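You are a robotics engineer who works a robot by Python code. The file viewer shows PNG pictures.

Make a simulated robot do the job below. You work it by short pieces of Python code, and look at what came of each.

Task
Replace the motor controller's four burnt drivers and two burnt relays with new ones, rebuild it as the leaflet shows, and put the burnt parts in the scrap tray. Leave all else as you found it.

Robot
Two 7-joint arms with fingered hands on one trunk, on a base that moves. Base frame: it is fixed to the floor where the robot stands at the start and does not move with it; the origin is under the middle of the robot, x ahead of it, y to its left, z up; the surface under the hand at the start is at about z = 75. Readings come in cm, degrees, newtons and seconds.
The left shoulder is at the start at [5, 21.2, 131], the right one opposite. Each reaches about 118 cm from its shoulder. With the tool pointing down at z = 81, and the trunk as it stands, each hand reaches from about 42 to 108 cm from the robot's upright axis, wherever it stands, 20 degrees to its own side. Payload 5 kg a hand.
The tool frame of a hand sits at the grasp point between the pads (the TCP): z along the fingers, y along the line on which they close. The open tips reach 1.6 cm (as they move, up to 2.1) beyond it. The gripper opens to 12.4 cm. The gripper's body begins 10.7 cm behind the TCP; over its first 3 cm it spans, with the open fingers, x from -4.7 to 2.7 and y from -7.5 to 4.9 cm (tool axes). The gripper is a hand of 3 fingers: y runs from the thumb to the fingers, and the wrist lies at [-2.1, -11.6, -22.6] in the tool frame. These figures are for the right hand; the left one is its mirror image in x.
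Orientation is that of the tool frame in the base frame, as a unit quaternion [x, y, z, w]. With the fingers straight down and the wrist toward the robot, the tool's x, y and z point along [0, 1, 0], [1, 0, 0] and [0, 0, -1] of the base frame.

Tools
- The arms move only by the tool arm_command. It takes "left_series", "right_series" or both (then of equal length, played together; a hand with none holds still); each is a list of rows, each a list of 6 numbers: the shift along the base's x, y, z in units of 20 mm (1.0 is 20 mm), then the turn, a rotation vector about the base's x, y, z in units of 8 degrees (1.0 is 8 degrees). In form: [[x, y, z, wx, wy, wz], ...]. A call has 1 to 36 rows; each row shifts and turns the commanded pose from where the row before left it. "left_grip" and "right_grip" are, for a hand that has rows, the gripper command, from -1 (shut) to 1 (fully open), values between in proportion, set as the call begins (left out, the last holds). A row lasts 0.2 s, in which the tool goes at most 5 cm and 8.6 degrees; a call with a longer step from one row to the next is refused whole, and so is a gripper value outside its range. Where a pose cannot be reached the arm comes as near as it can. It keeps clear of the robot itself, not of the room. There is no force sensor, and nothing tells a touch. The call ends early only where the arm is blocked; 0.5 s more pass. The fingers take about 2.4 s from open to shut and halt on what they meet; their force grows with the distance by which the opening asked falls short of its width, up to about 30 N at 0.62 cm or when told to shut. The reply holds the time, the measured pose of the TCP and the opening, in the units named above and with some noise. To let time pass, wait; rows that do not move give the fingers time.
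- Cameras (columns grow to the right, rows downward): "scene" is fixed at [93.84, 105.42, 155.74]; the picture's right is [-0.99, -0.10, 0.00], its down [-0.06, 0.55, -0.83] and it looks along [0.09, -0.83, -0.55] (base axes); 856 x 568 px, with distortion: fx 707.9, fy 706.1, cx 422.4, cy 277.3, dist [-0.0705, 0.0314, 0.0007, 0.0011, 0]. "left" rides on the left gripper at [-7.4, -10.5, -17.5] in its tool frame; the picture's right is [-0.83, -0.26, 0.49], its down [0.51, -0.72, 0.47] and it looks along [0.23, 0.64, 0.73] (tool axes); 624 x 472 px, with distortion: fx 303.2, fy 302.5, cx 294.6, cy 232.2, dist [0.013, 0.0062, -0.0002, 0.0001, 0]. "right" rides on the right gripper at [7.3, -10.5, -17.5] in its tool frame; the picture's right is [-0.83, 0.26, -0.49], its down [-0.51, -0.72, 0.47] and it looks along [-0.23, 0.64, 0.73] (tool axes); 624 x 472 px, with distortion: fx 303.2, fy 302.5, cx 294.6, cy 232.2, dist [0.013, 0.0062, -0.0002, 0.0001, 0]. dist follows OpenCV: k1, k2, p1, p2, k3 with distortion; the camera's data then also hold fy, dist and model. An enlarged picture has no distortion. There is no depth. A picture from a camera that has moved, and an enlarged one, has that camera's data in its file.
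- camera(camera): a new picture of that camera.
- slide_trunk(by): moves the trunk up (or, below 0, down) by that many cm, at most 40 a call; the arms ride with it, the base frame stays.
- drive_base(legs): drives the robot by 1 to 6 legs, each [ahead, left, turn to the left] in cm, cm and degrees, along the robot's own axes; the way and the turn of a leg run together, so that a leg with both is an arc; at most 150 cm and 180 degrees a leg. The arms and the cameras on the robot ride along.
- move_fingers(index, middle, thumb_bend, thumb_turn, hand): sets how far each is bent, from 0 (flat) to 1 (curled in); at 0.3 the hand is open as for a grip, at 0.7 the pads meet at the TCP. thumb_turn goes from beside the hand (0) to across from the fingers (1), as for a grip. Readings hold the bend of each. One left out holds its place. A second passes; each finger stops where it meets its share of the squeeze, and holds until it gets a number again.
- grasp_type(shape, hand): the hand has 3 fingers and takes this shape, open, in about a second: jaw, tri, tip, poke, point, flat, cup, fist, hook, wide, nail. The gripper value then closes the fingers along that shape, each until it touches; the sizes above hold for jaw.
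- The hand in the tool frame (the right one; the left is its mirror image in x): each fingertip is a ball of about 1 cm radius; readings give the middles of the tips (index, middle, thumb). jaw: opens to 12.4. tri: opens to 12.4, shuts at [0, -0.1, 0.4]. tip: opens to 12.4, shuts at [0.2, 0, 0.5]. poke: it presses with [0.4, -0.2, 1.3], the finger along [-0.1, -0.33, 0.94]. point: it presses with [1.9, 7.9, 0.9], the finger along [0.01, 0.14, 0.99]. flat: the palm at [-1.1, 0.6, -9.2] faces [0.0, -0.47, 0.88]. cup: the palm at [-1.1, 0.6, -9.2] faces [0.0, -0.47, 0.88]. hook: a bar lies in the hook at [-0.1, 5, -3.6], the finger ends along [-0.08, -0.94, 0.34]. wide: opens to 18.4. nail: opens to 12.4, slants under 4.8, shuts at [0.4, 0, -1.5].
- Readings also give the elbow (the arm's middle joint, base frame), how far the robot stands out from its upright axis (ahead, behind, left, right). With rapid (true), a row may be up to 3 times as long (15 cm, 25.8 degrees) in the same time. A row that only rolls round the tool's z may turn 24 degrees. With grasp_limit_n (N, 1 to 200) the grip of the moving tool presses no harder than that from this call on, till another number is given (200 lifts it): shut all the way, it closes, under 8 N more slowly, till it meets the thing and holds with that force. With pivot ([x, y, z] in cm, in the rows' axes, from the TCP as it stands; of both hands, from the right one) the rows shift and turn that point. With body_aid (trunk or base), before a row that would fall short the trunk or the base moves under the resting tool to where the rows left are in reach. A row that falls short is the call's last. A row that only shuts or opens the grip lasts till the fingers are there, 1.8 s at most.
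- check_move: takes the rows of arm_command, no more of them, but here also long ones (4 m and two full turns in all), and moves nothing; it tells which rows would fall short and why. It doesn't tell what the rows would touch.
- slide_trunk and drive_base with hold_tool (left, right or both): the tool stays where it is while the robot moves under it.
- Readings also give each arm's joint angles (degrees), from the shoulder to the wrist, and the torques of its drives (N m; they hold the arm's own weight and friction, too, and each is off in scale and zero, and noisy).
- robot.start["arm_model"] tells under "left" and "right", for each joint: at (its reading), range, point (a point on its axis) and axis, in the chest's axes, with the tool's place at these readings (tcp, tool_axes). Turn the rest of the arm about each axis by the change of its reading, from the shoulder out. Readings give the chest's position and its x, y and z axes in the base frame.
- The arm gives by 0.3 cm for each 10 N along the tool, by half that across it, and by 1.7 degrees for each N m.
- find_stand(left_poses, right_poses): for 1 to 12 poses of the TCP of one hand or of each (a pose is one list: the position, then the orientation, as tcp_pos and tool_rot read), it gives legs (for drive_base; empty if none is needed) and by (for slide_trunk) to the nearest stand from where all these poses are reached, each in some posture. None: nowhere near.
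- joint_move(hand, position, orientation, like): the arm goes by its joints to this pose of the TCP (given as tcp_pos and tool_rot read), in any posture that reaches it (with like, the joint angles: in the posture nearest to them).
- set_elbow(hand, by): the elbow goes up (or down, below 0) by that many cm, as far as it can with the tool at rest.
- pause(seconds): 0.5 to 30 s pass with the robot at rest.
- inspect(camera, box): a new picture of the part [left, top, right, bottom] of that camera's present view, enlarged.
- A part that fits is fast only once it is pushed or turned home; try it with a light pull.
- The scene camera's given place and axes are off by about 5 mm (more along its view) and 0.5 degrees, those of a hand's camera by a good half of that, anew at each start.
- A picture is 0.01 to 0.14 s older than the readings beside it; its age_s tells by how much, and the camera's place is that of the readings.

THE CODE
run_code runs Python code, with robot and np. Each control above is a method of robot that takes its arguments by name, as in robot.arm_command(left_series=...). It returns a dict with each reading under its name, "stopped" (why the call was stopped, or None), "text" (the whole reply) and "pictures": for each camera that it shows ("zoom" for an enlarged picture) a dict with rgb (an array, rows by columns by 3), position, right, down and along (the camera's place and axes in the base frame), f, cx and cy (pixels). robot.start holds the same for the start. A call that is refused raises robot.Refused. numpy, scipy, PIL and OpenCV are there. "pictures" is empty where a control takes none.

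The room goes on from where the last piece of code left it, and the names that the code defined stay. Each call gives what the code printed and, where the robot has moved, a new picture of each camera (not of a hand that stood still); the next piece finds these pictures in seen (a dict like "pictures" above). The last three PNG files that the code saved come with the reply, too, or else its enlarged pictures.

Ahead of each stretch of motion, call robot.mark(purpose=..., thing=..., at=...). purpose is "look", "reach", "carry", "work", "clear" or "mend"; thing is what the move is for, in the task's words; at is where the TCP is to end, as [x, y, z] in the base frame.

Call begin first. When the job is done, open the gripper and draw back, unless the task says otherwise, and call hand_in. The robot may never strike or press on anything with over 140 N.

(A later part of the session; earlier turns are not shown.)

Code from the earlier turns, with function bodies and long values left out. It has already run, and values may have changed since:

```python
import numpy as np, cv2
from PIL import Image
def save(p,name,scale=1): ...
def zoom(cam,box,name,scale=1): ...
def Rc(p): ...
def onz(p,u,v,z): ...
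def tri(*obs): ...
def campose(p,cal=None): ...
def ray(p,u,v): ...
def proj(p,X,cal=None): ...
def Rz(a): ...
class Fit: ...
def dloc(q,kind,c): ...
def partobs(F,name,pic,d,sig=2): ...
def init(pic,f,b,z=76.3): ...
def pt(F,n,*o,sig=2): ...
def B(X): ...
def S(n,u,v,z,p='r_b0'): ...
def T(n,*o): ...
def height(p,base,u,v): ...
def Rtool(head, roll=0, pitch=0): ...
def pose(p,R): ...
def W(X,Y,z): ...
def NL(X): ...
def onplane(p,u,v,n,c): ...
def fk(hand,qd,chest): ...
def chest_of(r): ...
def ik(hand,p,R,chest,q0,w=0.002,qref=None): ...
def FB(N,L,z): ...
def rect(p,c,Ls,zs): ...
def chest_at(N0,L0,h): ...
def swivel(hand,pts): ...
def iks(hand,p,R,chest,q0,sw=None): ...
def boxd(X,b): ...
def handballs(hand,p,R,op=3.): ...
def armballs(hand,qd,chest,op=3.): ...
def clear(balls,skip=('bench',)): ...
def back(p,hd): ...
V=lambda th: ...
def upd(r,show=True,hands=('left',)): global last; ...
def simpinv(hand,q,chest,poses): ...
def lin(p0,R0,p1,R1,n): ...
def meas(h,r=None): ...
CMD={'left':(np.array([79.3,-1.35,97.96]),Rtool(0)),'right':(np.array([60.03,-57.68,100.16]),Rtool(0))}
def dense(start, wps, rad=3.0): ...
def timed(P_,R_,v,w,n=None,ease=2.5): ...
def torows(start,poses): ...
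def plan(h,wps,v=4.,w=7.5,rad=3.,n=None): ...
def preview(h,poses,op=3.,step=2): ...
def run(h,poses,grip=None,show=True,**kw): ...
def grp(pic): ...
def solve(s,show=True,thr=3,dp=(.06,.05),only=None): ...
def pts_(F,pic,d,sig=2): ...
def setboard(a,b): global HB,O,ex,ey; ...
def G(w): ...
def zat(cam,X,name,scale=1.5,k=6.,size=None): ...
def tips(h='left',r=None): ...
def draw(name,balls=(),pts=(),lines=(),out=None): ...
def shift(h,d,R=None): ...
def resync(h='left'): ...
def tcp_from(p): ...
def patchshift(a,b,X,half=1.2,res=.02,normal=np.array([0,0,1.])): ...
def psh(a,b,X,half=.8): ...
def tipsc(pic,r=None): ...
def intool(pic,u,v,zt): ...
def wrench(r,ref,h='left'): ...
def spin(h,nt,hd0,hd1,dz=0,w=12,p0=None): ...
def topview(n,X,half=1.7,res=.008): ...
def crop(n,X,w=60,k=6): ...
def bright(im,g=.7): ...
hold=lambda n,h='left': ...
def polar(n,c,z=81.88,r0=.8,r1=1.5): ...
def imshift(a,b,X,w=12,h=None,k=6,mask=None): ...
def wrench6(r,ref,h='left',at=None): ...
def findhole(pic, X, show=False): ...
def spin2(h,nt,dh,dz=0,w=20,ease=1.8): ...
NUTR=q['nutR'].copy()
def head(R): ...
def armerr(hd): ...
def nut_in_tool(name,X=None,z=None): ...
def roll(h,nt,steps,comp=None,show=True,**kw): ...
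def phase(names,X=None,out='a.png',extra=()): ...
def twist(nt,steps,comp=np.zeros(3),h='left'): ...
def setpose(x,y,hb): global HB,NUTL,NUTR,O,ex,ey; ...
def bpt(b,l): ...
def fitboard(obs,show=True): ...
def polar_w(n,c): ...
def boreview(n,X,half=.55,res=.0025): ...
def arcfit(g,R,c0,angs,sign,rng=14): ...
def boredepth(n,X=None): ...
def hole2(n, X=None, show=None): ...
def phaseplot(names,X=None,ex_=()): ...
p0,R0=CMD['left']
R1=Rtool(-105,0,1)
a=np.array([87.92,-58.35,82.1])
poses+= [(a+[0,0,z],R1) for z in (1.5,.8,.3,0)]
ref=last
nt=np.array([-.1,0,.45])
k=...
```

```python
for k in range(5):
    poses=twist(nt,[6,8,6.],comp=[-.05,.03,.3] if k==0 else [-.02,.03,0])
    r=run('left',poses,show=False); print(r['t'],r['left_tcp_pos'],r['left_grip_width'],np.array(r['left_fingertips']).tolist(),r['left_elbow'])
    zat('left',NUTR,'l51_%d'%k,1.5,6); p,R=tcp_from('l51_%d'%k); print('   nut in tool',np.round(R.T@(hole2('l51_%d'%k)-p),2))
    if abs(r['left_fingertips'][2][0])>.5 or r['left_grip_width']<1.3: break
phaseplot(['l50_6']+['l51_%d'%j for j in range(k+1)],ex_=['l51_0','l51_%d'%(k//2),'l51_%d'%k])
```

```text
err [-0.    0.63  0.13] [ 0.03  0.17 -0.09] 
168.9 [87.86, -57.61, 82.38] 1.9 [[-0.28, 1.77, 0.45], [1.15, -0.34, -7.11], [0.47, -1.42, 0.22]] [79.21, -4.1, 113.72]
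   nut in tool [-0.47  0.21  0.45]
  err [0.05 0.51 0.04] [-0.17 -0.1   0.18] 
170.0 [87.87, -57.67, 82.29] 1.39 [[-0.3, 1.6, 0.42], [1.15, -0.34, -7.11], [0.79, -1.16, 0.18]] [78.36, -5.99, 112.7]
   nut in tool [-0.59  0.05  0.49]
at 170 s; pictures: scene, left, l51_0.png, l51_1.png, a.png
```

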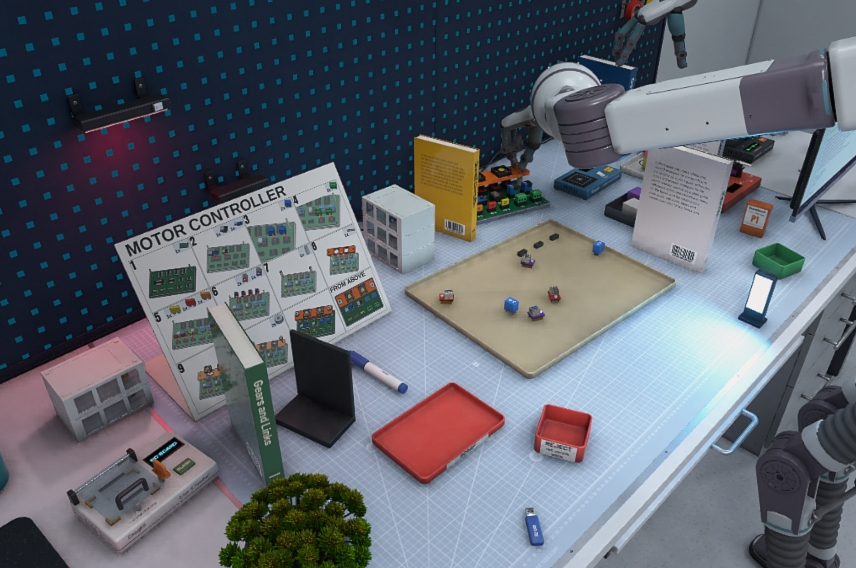

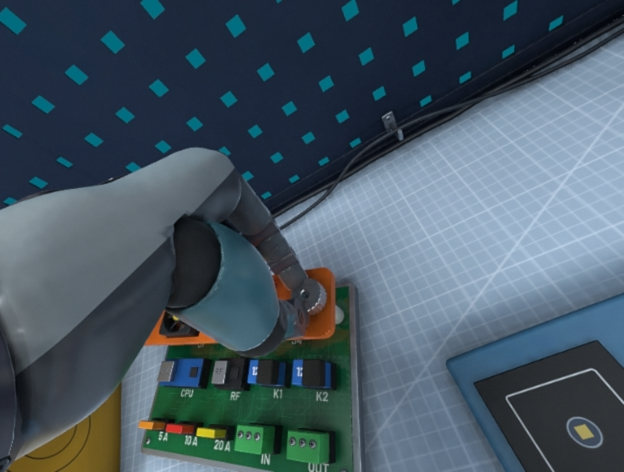

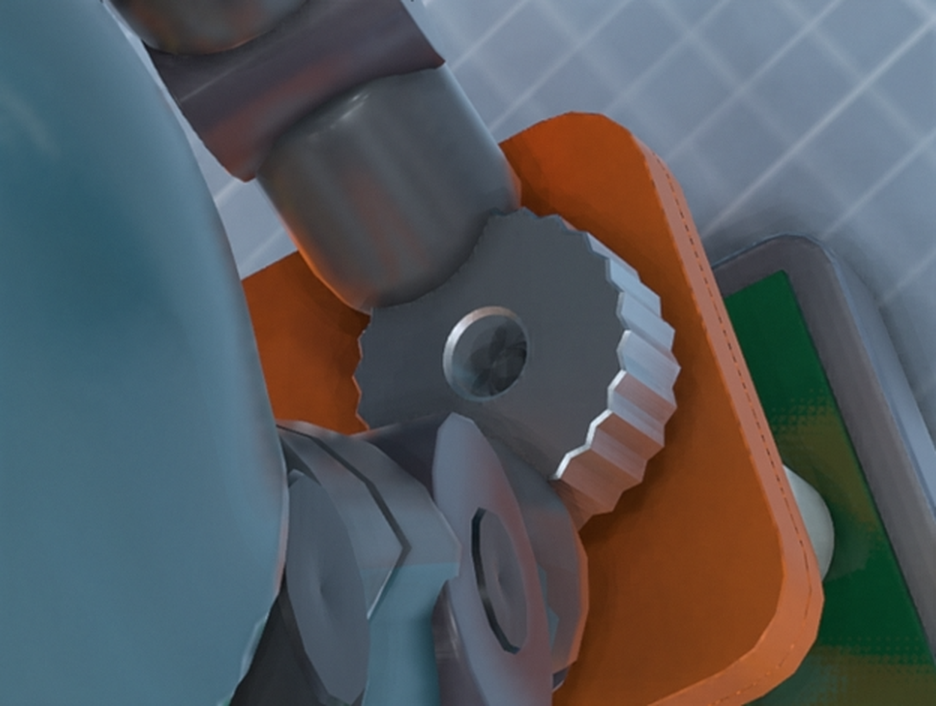

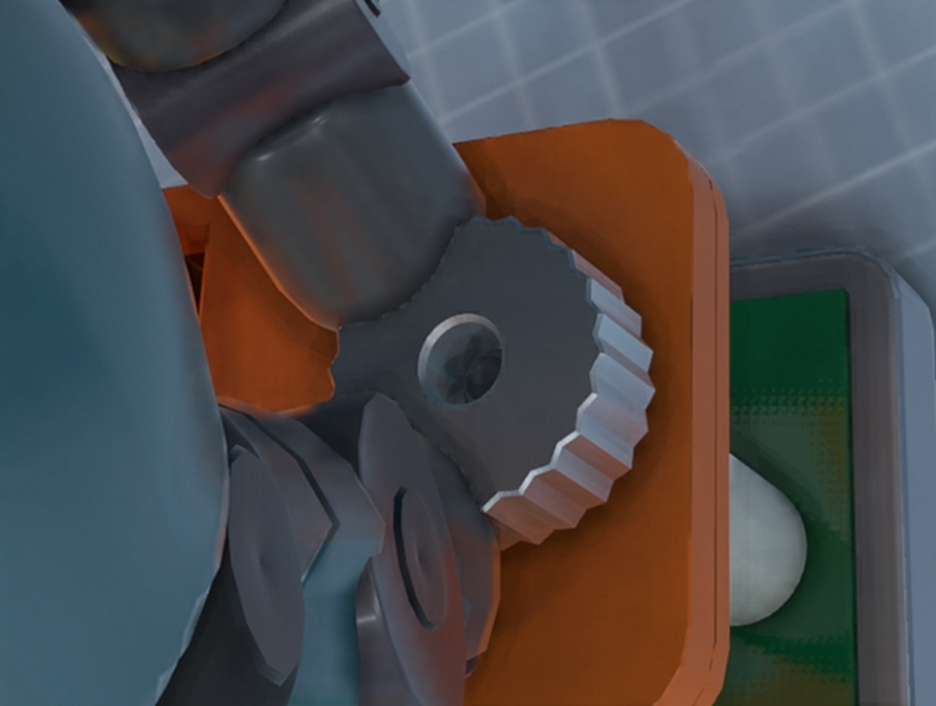

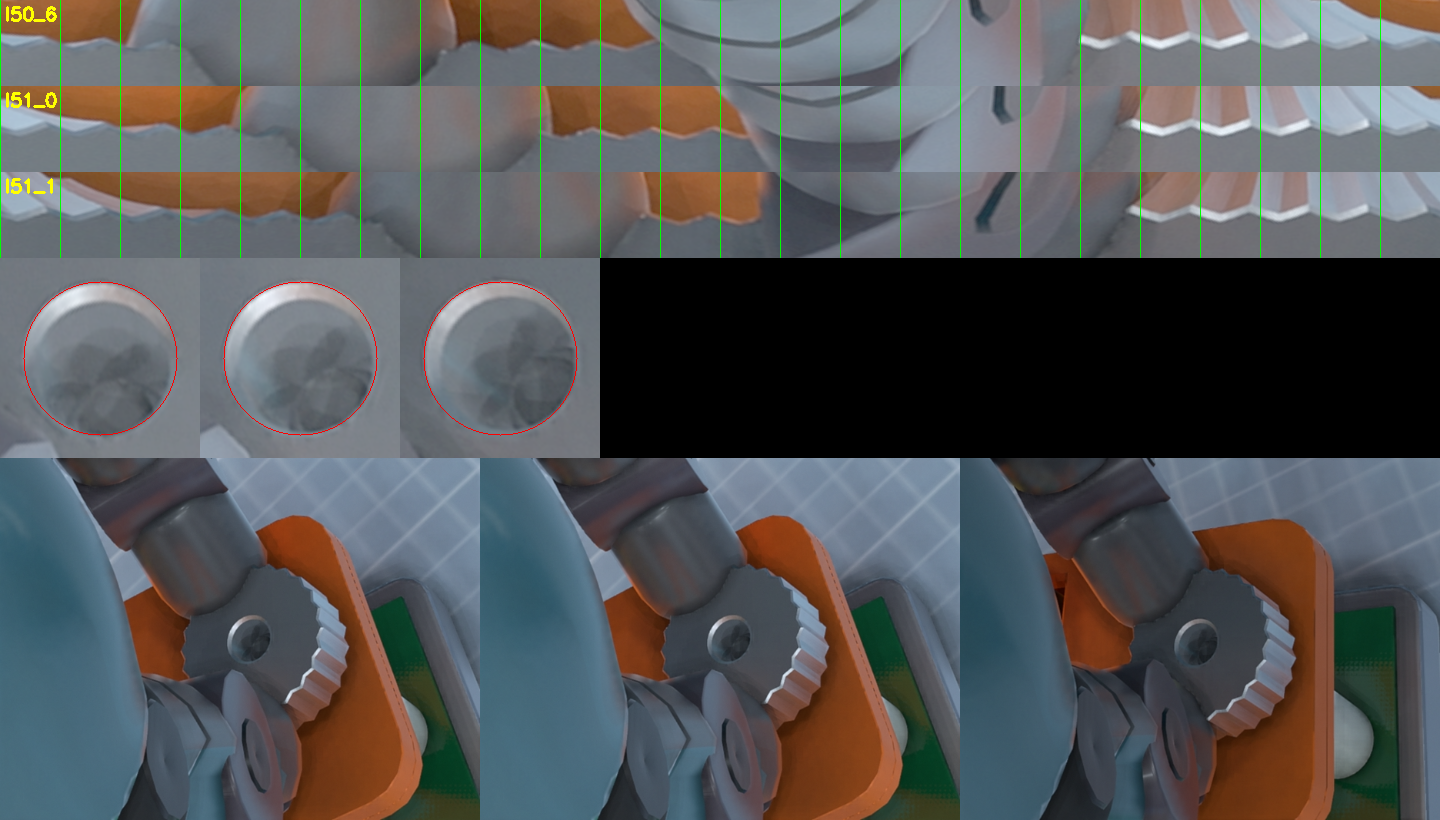

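```python
robot.mark(purpose='reach',thing='right thumb nut',at=[87.6,-58.1,82.4])
p0,R0=CMD['left']; print(p0)
R1=Rtool(22,0,1); a=np.array([87.66,-58.17,82.25])
poses=[shift('left',[0,0,.1])]*3+plan('left',[(a+[0,0,.35],Rtool(-15,0,1)),(a+[0,0,.35],Rtool(12,0,1)),(a,R1)],v=1,w=8.4,rad=.1)
preview('left',poses)
r=run('left',poses,grip=G(3.3),grasp_limit_n=200)
ref=last
def nutin(n,X=None):
    zat('left',NUTR if X is None else X,n,1.5,6); p,R=tcp_from(n); h=hole2(n,X); t=R.T@(h-p); p2,R2=meas('left'); t2=R2.T@((NUTR if X is None else X)-p2)
    print('   nut in tool: cam',np.round(t,2),'readings',np.round(t2,2)); return t,t2
nutin('l52_a'); phaseplot(['l51_1','l52_a']); Image.fromarray(boredepth('l52_a')).save('b.png')
```

```text
[ 87.819 -58.179  82.25 ]
rows 12 min clearance (np.float64(5.9), 'wbook') at row 11 final q [ 87.   2. -77.  47.  31. -94. 109.] elbow [ 64.606  32.145 112.363] min j4 47 max|j6| 94
t 173.1 stopped None | chest [22.77, -1.06, 131.47] [20.2, 0.93, -41.4]
  left [87.44, -57.86, 82.44] [0.558, 0.83, -0.007, -0.004] w 3.34 tip bend [0.59, 0.93, 0.59, 1.0] 
   tips [[-0.18, 2.58, 0.54], [1.32, -0.44, -5.65], [0.0, -2.88, 0.44]] 
   q [86.3, 2.3, -76.7, 48.5, 30.0, -94.9, 109.2] elbow [70.15, -16.69, 111.95] 
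   tq [51.0, -2.56, 12.27, 6.05, -0.93, -0.32, 0.02]
  err [-0.22  0.31  0.19] [-0.03 -0.1   0.18] 
   nut in tool: cam [-0.23 -0.03  0.65] readings [-0.25  0.06  0.54]
l52_a rise cm 0.087
at 173 s; pictures: scene, left, l52_a.png, a.png, b.png
```

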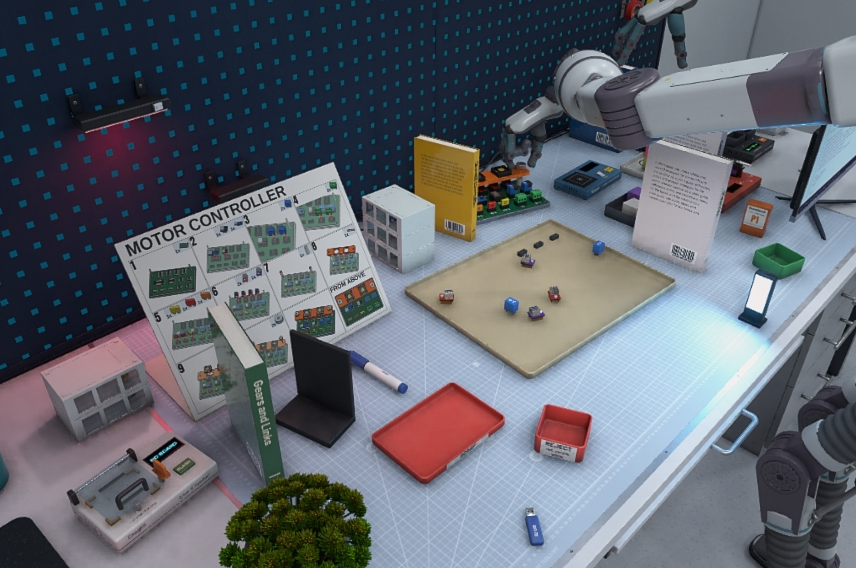

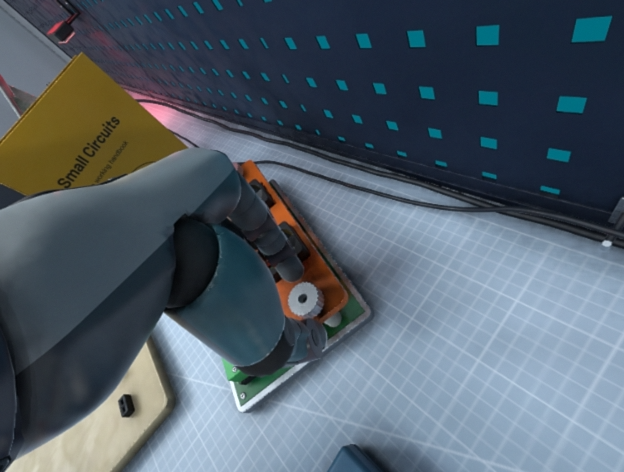

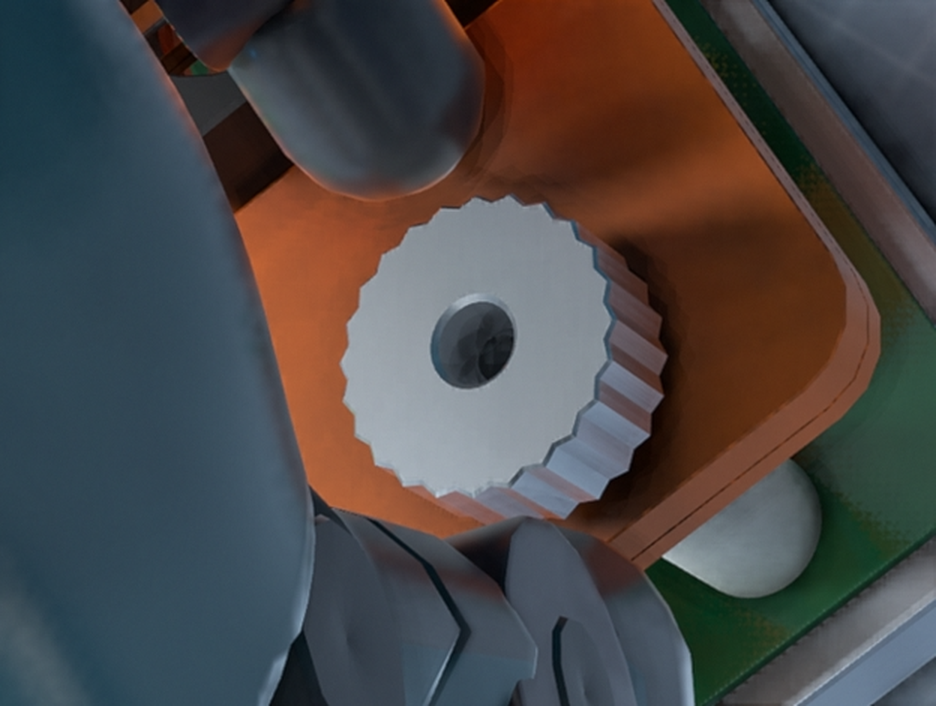

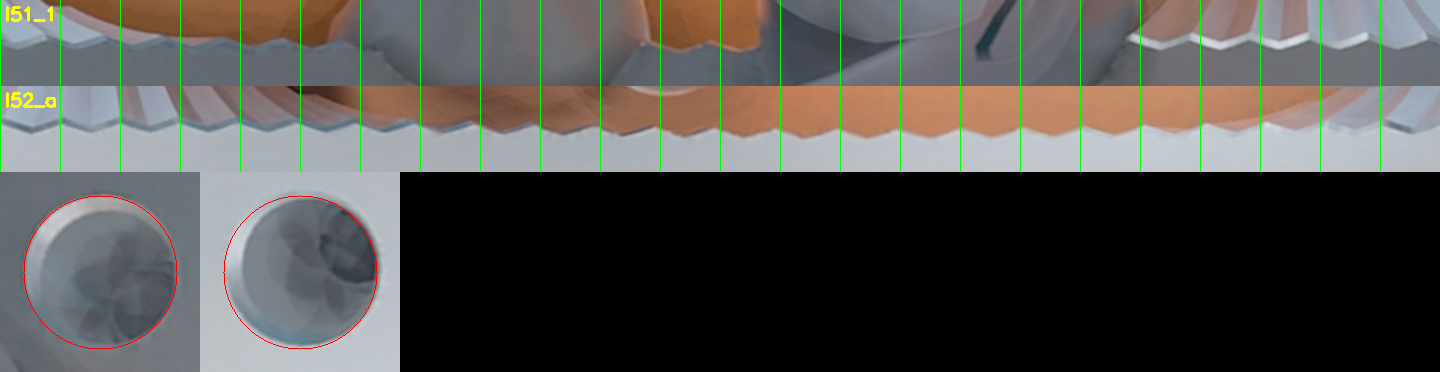

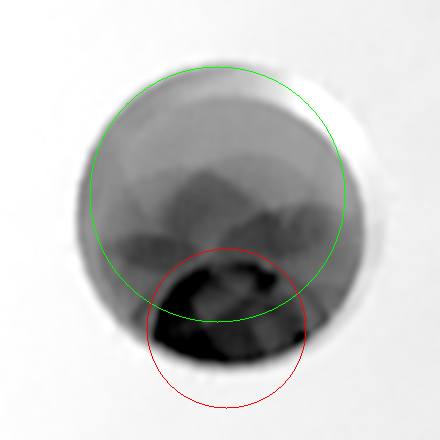

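```python
robot.mark(purpose='work',thing='right thumb nut',at=[87.6,-58.1,82.4])
r=run('left',[shift('left',[.06,-.14,0])]*8,grip=-1,grasp_limit_n=10)
nutin('l53_s')
nt=np.array([-.1,0,.45])
for k in range(6):
    poses=twist(nt,[-6,-8,-6.],comp=[.02,0,0])
    r=run('left',poses,show=False); print(r['t'],r['left_tcp_pos'],r['left_grip_width'],np.array(r['left_fingertips']).tolist())
    t,t2=nutin('l53_%d'%k)
    if abs(r['left_fingertips'][2][0])>.35 or r['left_grip_width']<1.3 or abs(t[0]+.1)>.4: break
phaseplot(['l53_s']+['l53_%d'%j for j in range(k+1)],ex_=['l53_0','l53_%d'%(k//2),'l53_%d'%k])
```

```text
t 175.4 stopped None | chest [22.71, -0.89, 131.48] [20.2, 0.93, -41.4]
  left [87.44, -57.93, 82.53] [0.56, 0.829, -0.008, -0.003] w 1.11 tip bend [0.65, 0.98, 0.66, 1.0] 
   tips [[-0.26, 1.5, 0.5], [1.35, -0.5, -6.61], [-0.02, -1.66, 0.41]] 
   q [86.4, 2.1, -76.6, 48.0, 30.1, -94.5, 108.9] elbow [70.25, -16.79, 112.0] 
   tq [51.98, -1.08, 12.45, 5.95, -1.4, -1.46, -0.02]
  err [-0.28  0.38  0.28] [-0.19 -0.13 -0.08] 
   nut in tool: cam [ 0.01 -0.    0.65] readings [-0.18  0.09  0.63]
  err [-0.19  0.25  0.29] [ 0.27 -0.27  0.1 ] 
176.5 [87.58, -58.06, 82.54] 1.15 [[-0.26, 1.5, 0.5], [1.36, -0.22, -7.11], [-0.02, -1.72, 0.4]]
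   nut in tool: cam [-0.04 -0.05  0.6 ] readings [-0.01  0.01  0.64]
at 176 s; pictures: scene, left, l53_s.png, l53_0.png, a.png
```

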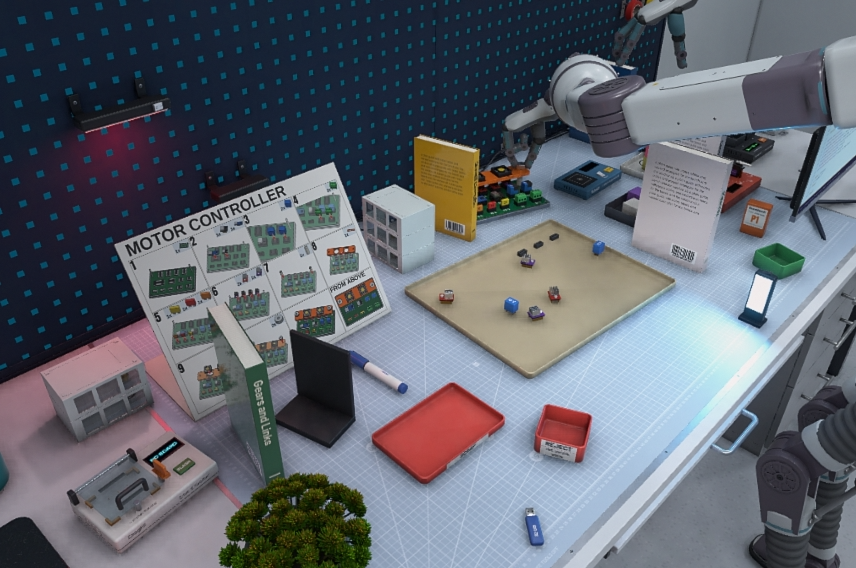

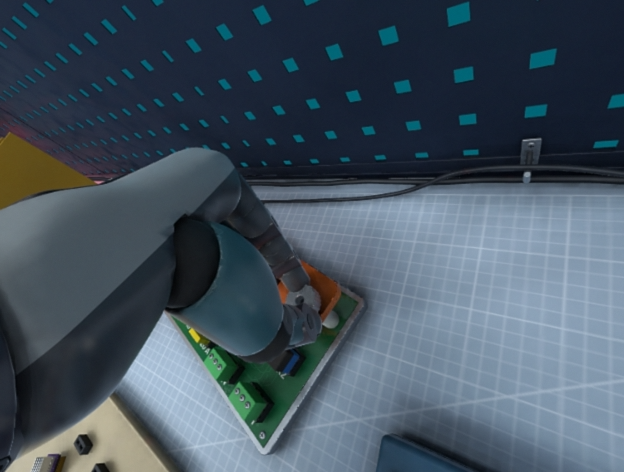

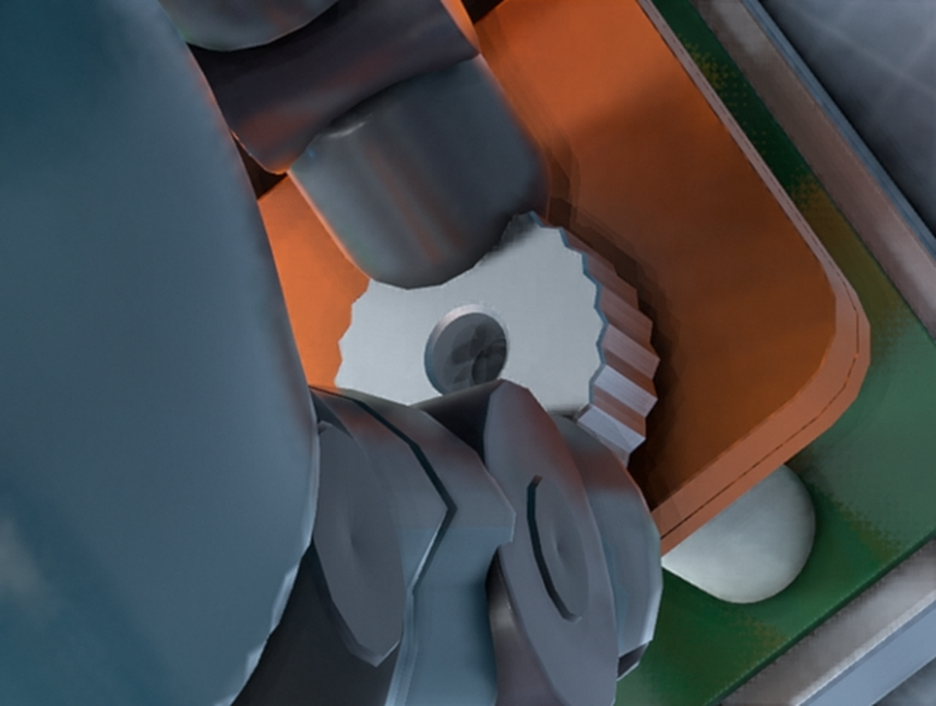

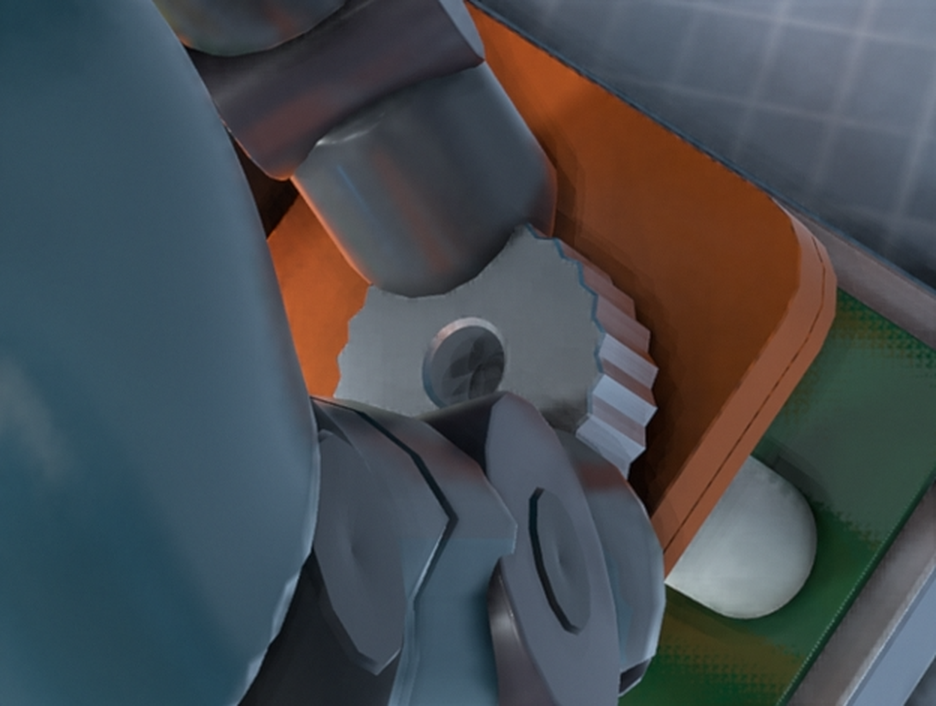

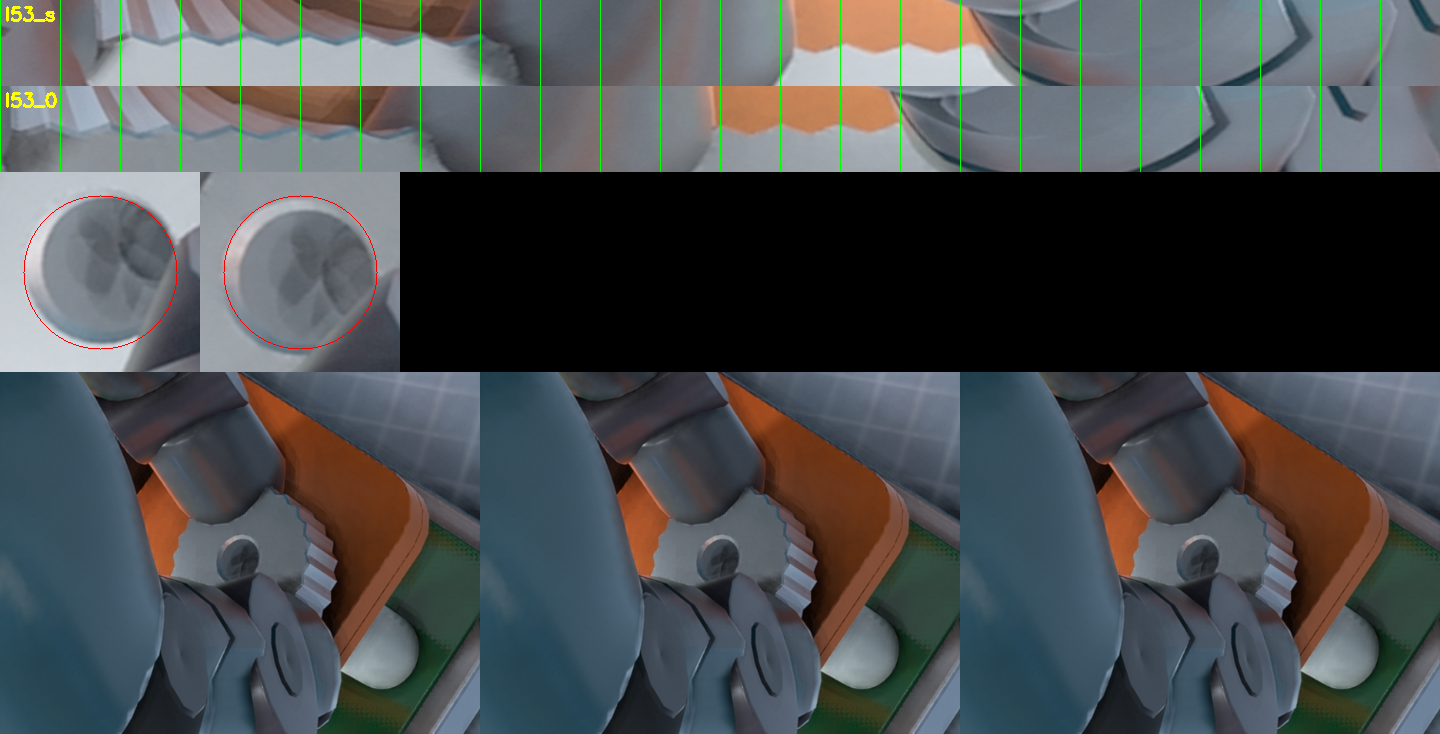

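```python
for k in range(1,6):
    poses=twist(nt,[-6,-8,-6.],comp=[.02,0,0])
    r=run('left',poses,show=False); print(r['t'],r['left_tcp_pos'],r['left_grip_width'],np.array(r['left_fingertips']).tolist())
    t,t2=nutin('l53_%d'%k)
    if abs(r['left_fingertips'][2][0])>.35 or r['left_grip_width']<.8 or abs(t[0]+.1)>.4: break
phaseplot(['l53_s']+['l53_%d'%j for j in range(k+1)],ex_=['l53_1','l53_%d'%((k+1)//2),'l53_%d'%k])
```

```text
err [-0.12  0.38  0.2 ] [ 0.23 -0.13  0.18] 
177.4 [87.71, -57.93, 82.45] 1.15 [[-0.26, 1.5, 0.5], [1.36, -0.22, -7.11], [-0.02, -1.72, 0.4]]
   nut in tool: cam [-0.14 -0.1   0.53] readings [-0.17 -0.07  0.55]
  err [-0.27  0.25  0.12] [-0.05 -0.38  0.1 ] 
178.5 [87.61, -58.08, 82.37] 1.18 [[-0.26, 1.5, 0.5], [1.36, -0.22, -7.11], [-0.02, -1.72, 0.4]]
   nut in tool: cam [-0.07 -0.08  0.57] readings [-0.01 -0.02  0.47]
  err [0.15 0.43 0.21] [-0.22 -0.23 -0.06] 
179.7 [88.07, -57.93, 82.46] 1.0 [[-0.3, 1.45, 0.5], [1.36, -0.22, -7.11], [0.25, -1.71, 0.3]]
   nut in tool: cam [-0.42 -0.09  0.66] readings [-0.49 -0.13  0.56]
  err [0.37 0.31 0.25] [-0.27 -0.36 -0.07] 
180.8 [88.32, -58.08, 82.5] 0.99 [[-0.3, 1.45, 0.5], [1.36, -0.22, -7.11], [0.38, -1.36, 0.24]]
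   nut in tool: cam [-0.79 -0.11  0.47] readings [-0.72 -0.16  0.6 ]
at 181 s; pictures: scene, left, l53_3.png, l53_4.png, a.png
```

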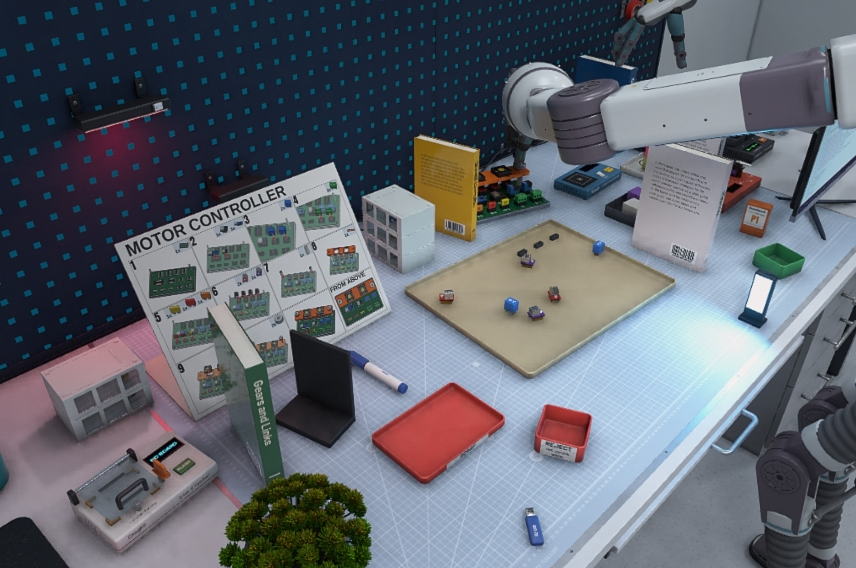

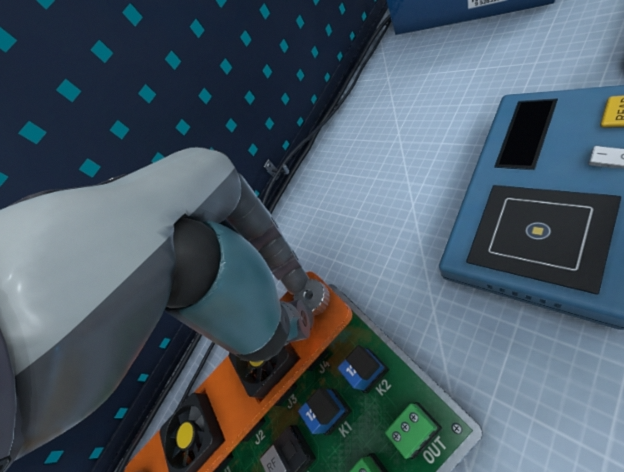

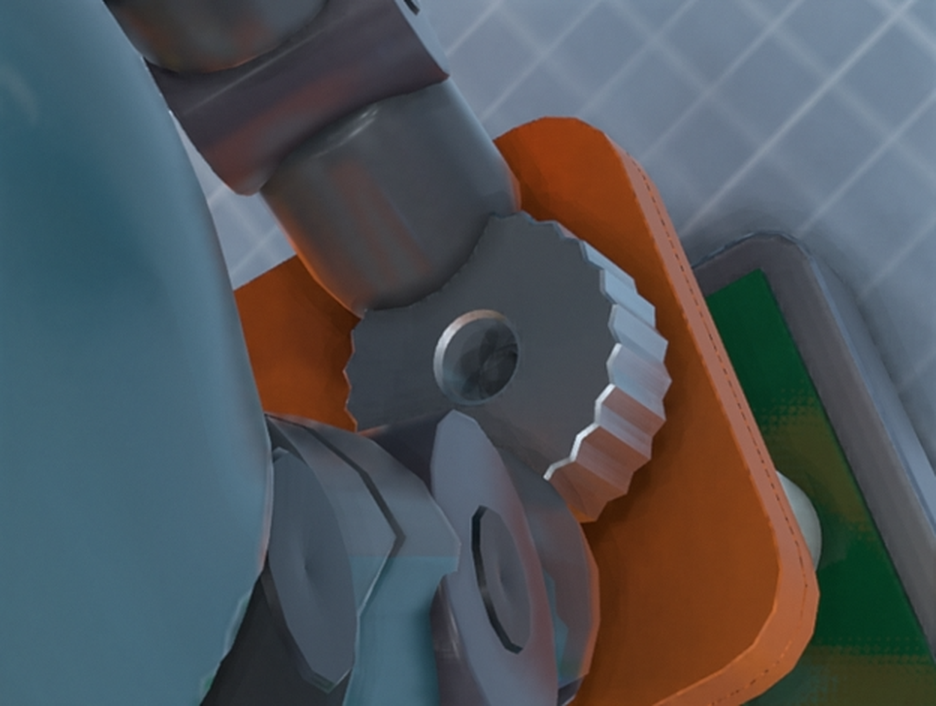

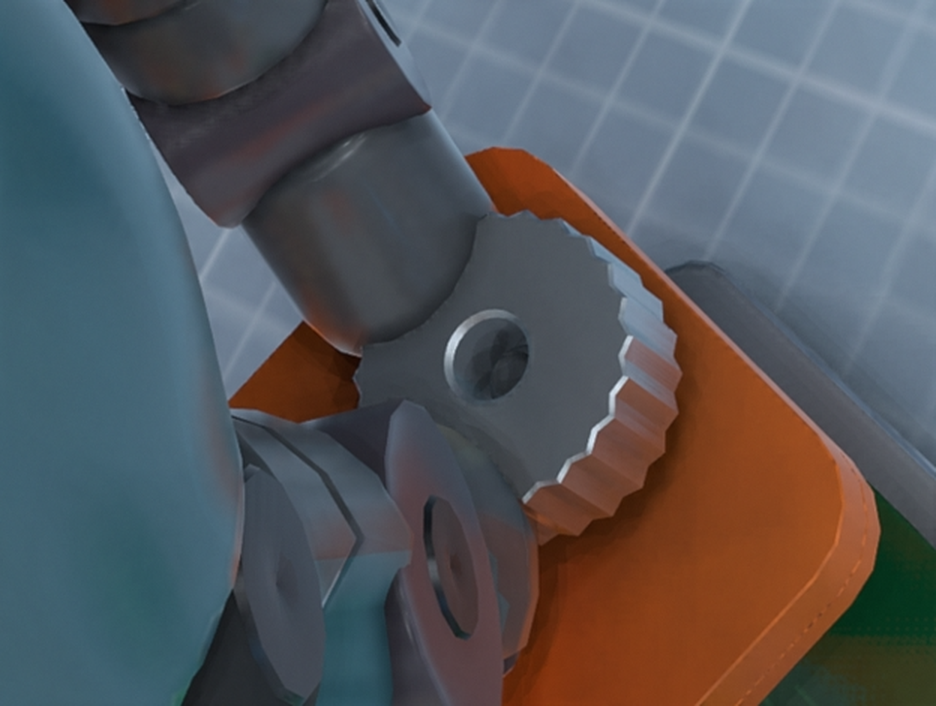

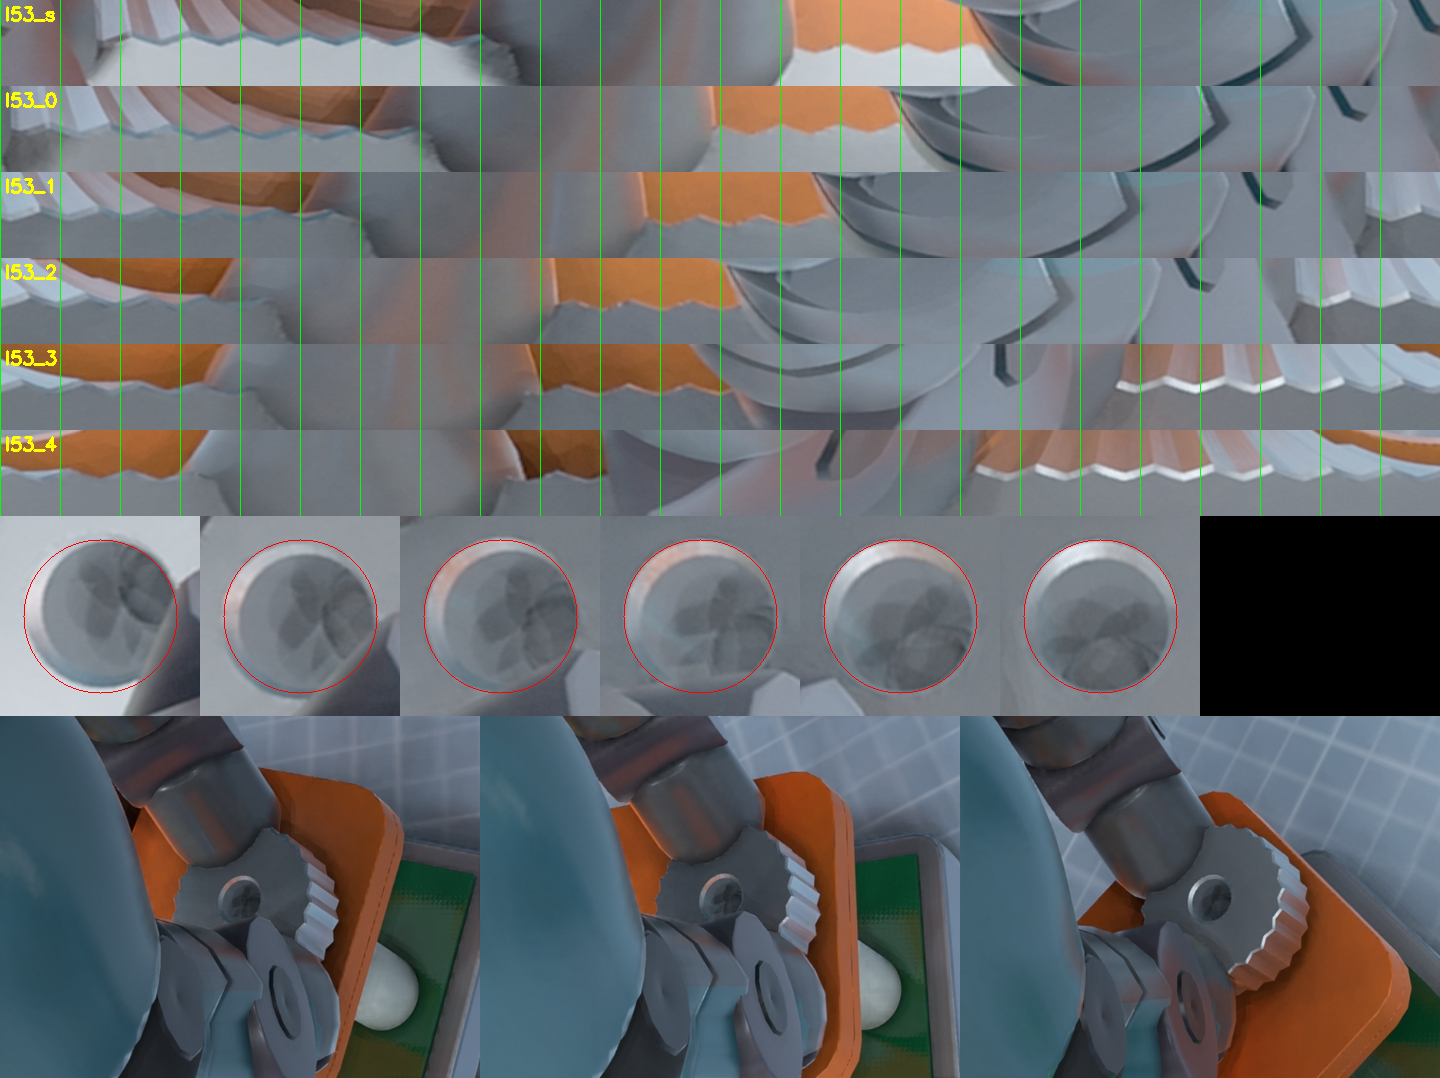

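```python
robot.mark(purpose='mend',thing='right thumb nut',at=[87.65,-58.1,82.4])
r=run('left',hold(4),grip=G(3.2),show=False); t,t2=nutin('l54_a'); ref=last
phaseplot(['l53_4','l54_a']); Image.fromarray(boredepth('l54_a')).save('b.png')
print(CMD['left'][0],last['left_tcp_pos'])
```

```text
err [-0.19  0.14  0.15] [-0.18 -0.12 -0.18] 
   nut in tool: cam [-0.27 -0.1   0.48] readings [-0.14 -0.21  0.5 ]
l54_a rise cm -0.013
[ 87.95  -58.393  82.25 ] [87.76, -58.25, 82.4]
at 183 s; pictures: scene, left, l54_a.png, a.png, b.png
```

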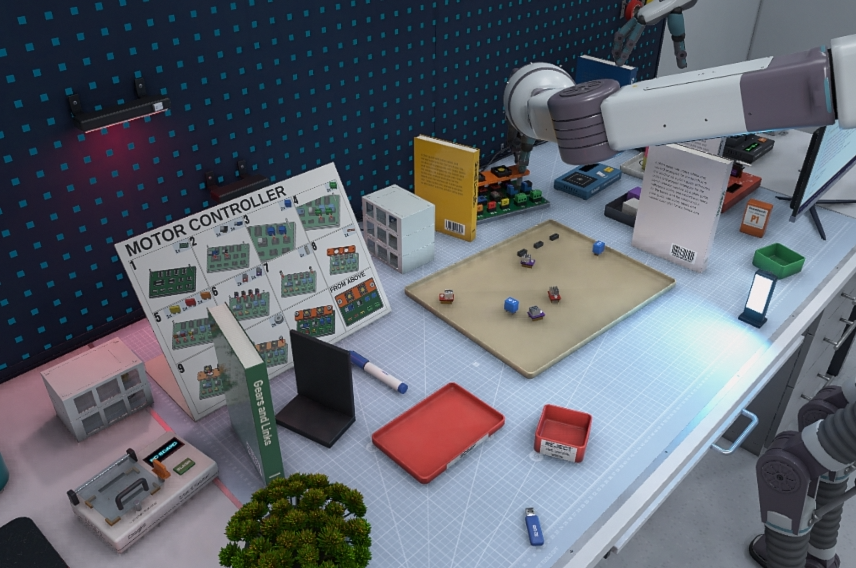

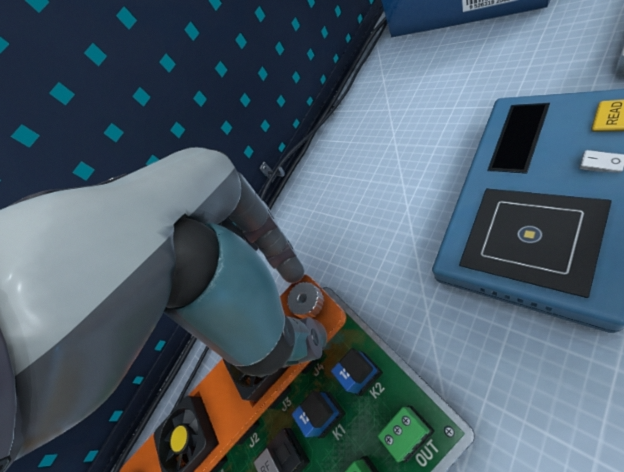

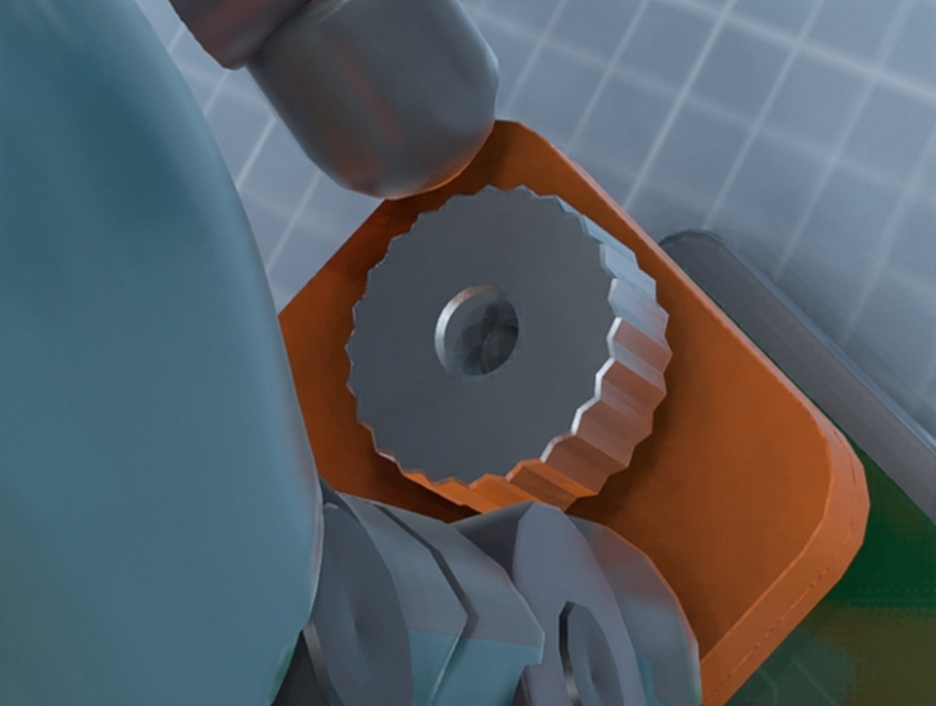

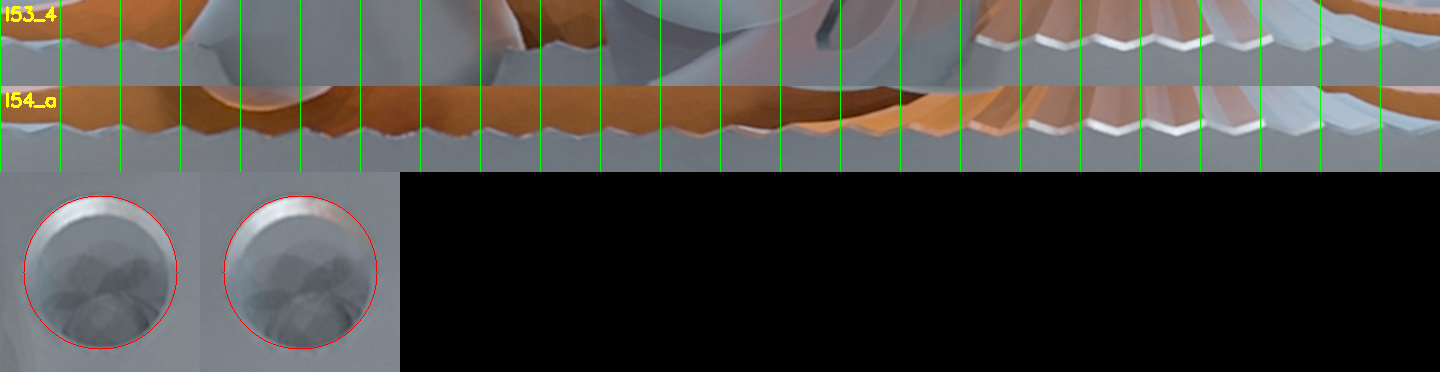

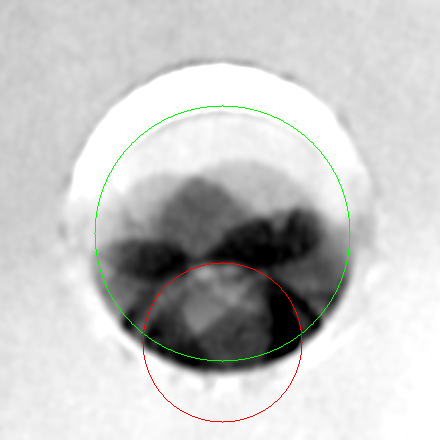

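```python
robot.mark(purpose='work',thing='right thumb nut',at=[87.6,-58.1,83.0])
r=run('left',[shift('left',[-.21,.03,-.05])]*8,grip=-1,grasp_limit_n=12)
nutin('l55_s'); print(wrench(last,ref)[0])
for k,dz in enumerate((.35,.35)):
    r=run('left',[shift('left',[0,0,dz])],show=False); print(r['t'],r['left_tcp_pos'],r['left_grip_width'],np.array(r['left_fingertips']).tolist(),wrench(last,ref)[0])
    nutin('l55_%d'%k)
phaseplot(['l54_a','l55_s','l55_0','l55_1'],ex_=['l55_s','l55_0','l55_1'])
```

```text
t 184.9 stopped None | chest [22.65, -0.89, 131.53] [20.2, 0.93, -41.4]
  left [87.65, -58.14, 82.42] [0.995, 0.103, 0.0, -0.007] w 1.67 tip bend [0.65, 0.97, 0.67, 1.0] 
   tips [[-0.25, 1.71, 0.39], [1.27, -0.48, -6.31], [0.15, -1.45, 0.25]] 
   q [88.0, 21.3, -83.1, 63.5, 67.0, -43.8, 8.3] elbow [79.18, -3.7, 114.16] 
   tq [50.95, -0.09, 17.41, 5.68, -0.16, 0.83, 0.02]
  err [-0.09  0.22  0.22] [-0.18 -0.12 -0.18] 
   nut in tool: cam [-0.16  0.12  0.47] readings [-0.05 -0.08  0.52]
[-0.27  -4.861 -3.852]
  err [-0.13  0.24 -0.09] [-0.07 -0.11 -0.18] 
185.6 [87.61, -58.12, 82.46] 1.64 [[-0.25, 1.71, 0.39], [1.26, -0.26, -6.94], [0.17, -1.5, 0.24]] [-1.219 -3.242  1.186]
   nut in tool: cam [-0.12  0.17  0.5 ] readings [-0.02 -0.05  0.56]
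  err [-0.09  0.35 -0.3 ] [-0.07 -0.11  0.06] 
186.3 [87.65, -58.01, 82.6] 1.63 [[-0.25, 1.71, 0.39], [1.29, -0.29, -7.04], [0.17, -1.5, 0.24]] [-1.056 -2.593  5.114]
   nut in tool: cam [-0.09  0.18  0.72] readings [-0.08  0.05  0.7 ]
at 186 s; pictures: scene, left, l55_0.png, l55_1.png, a.png
```

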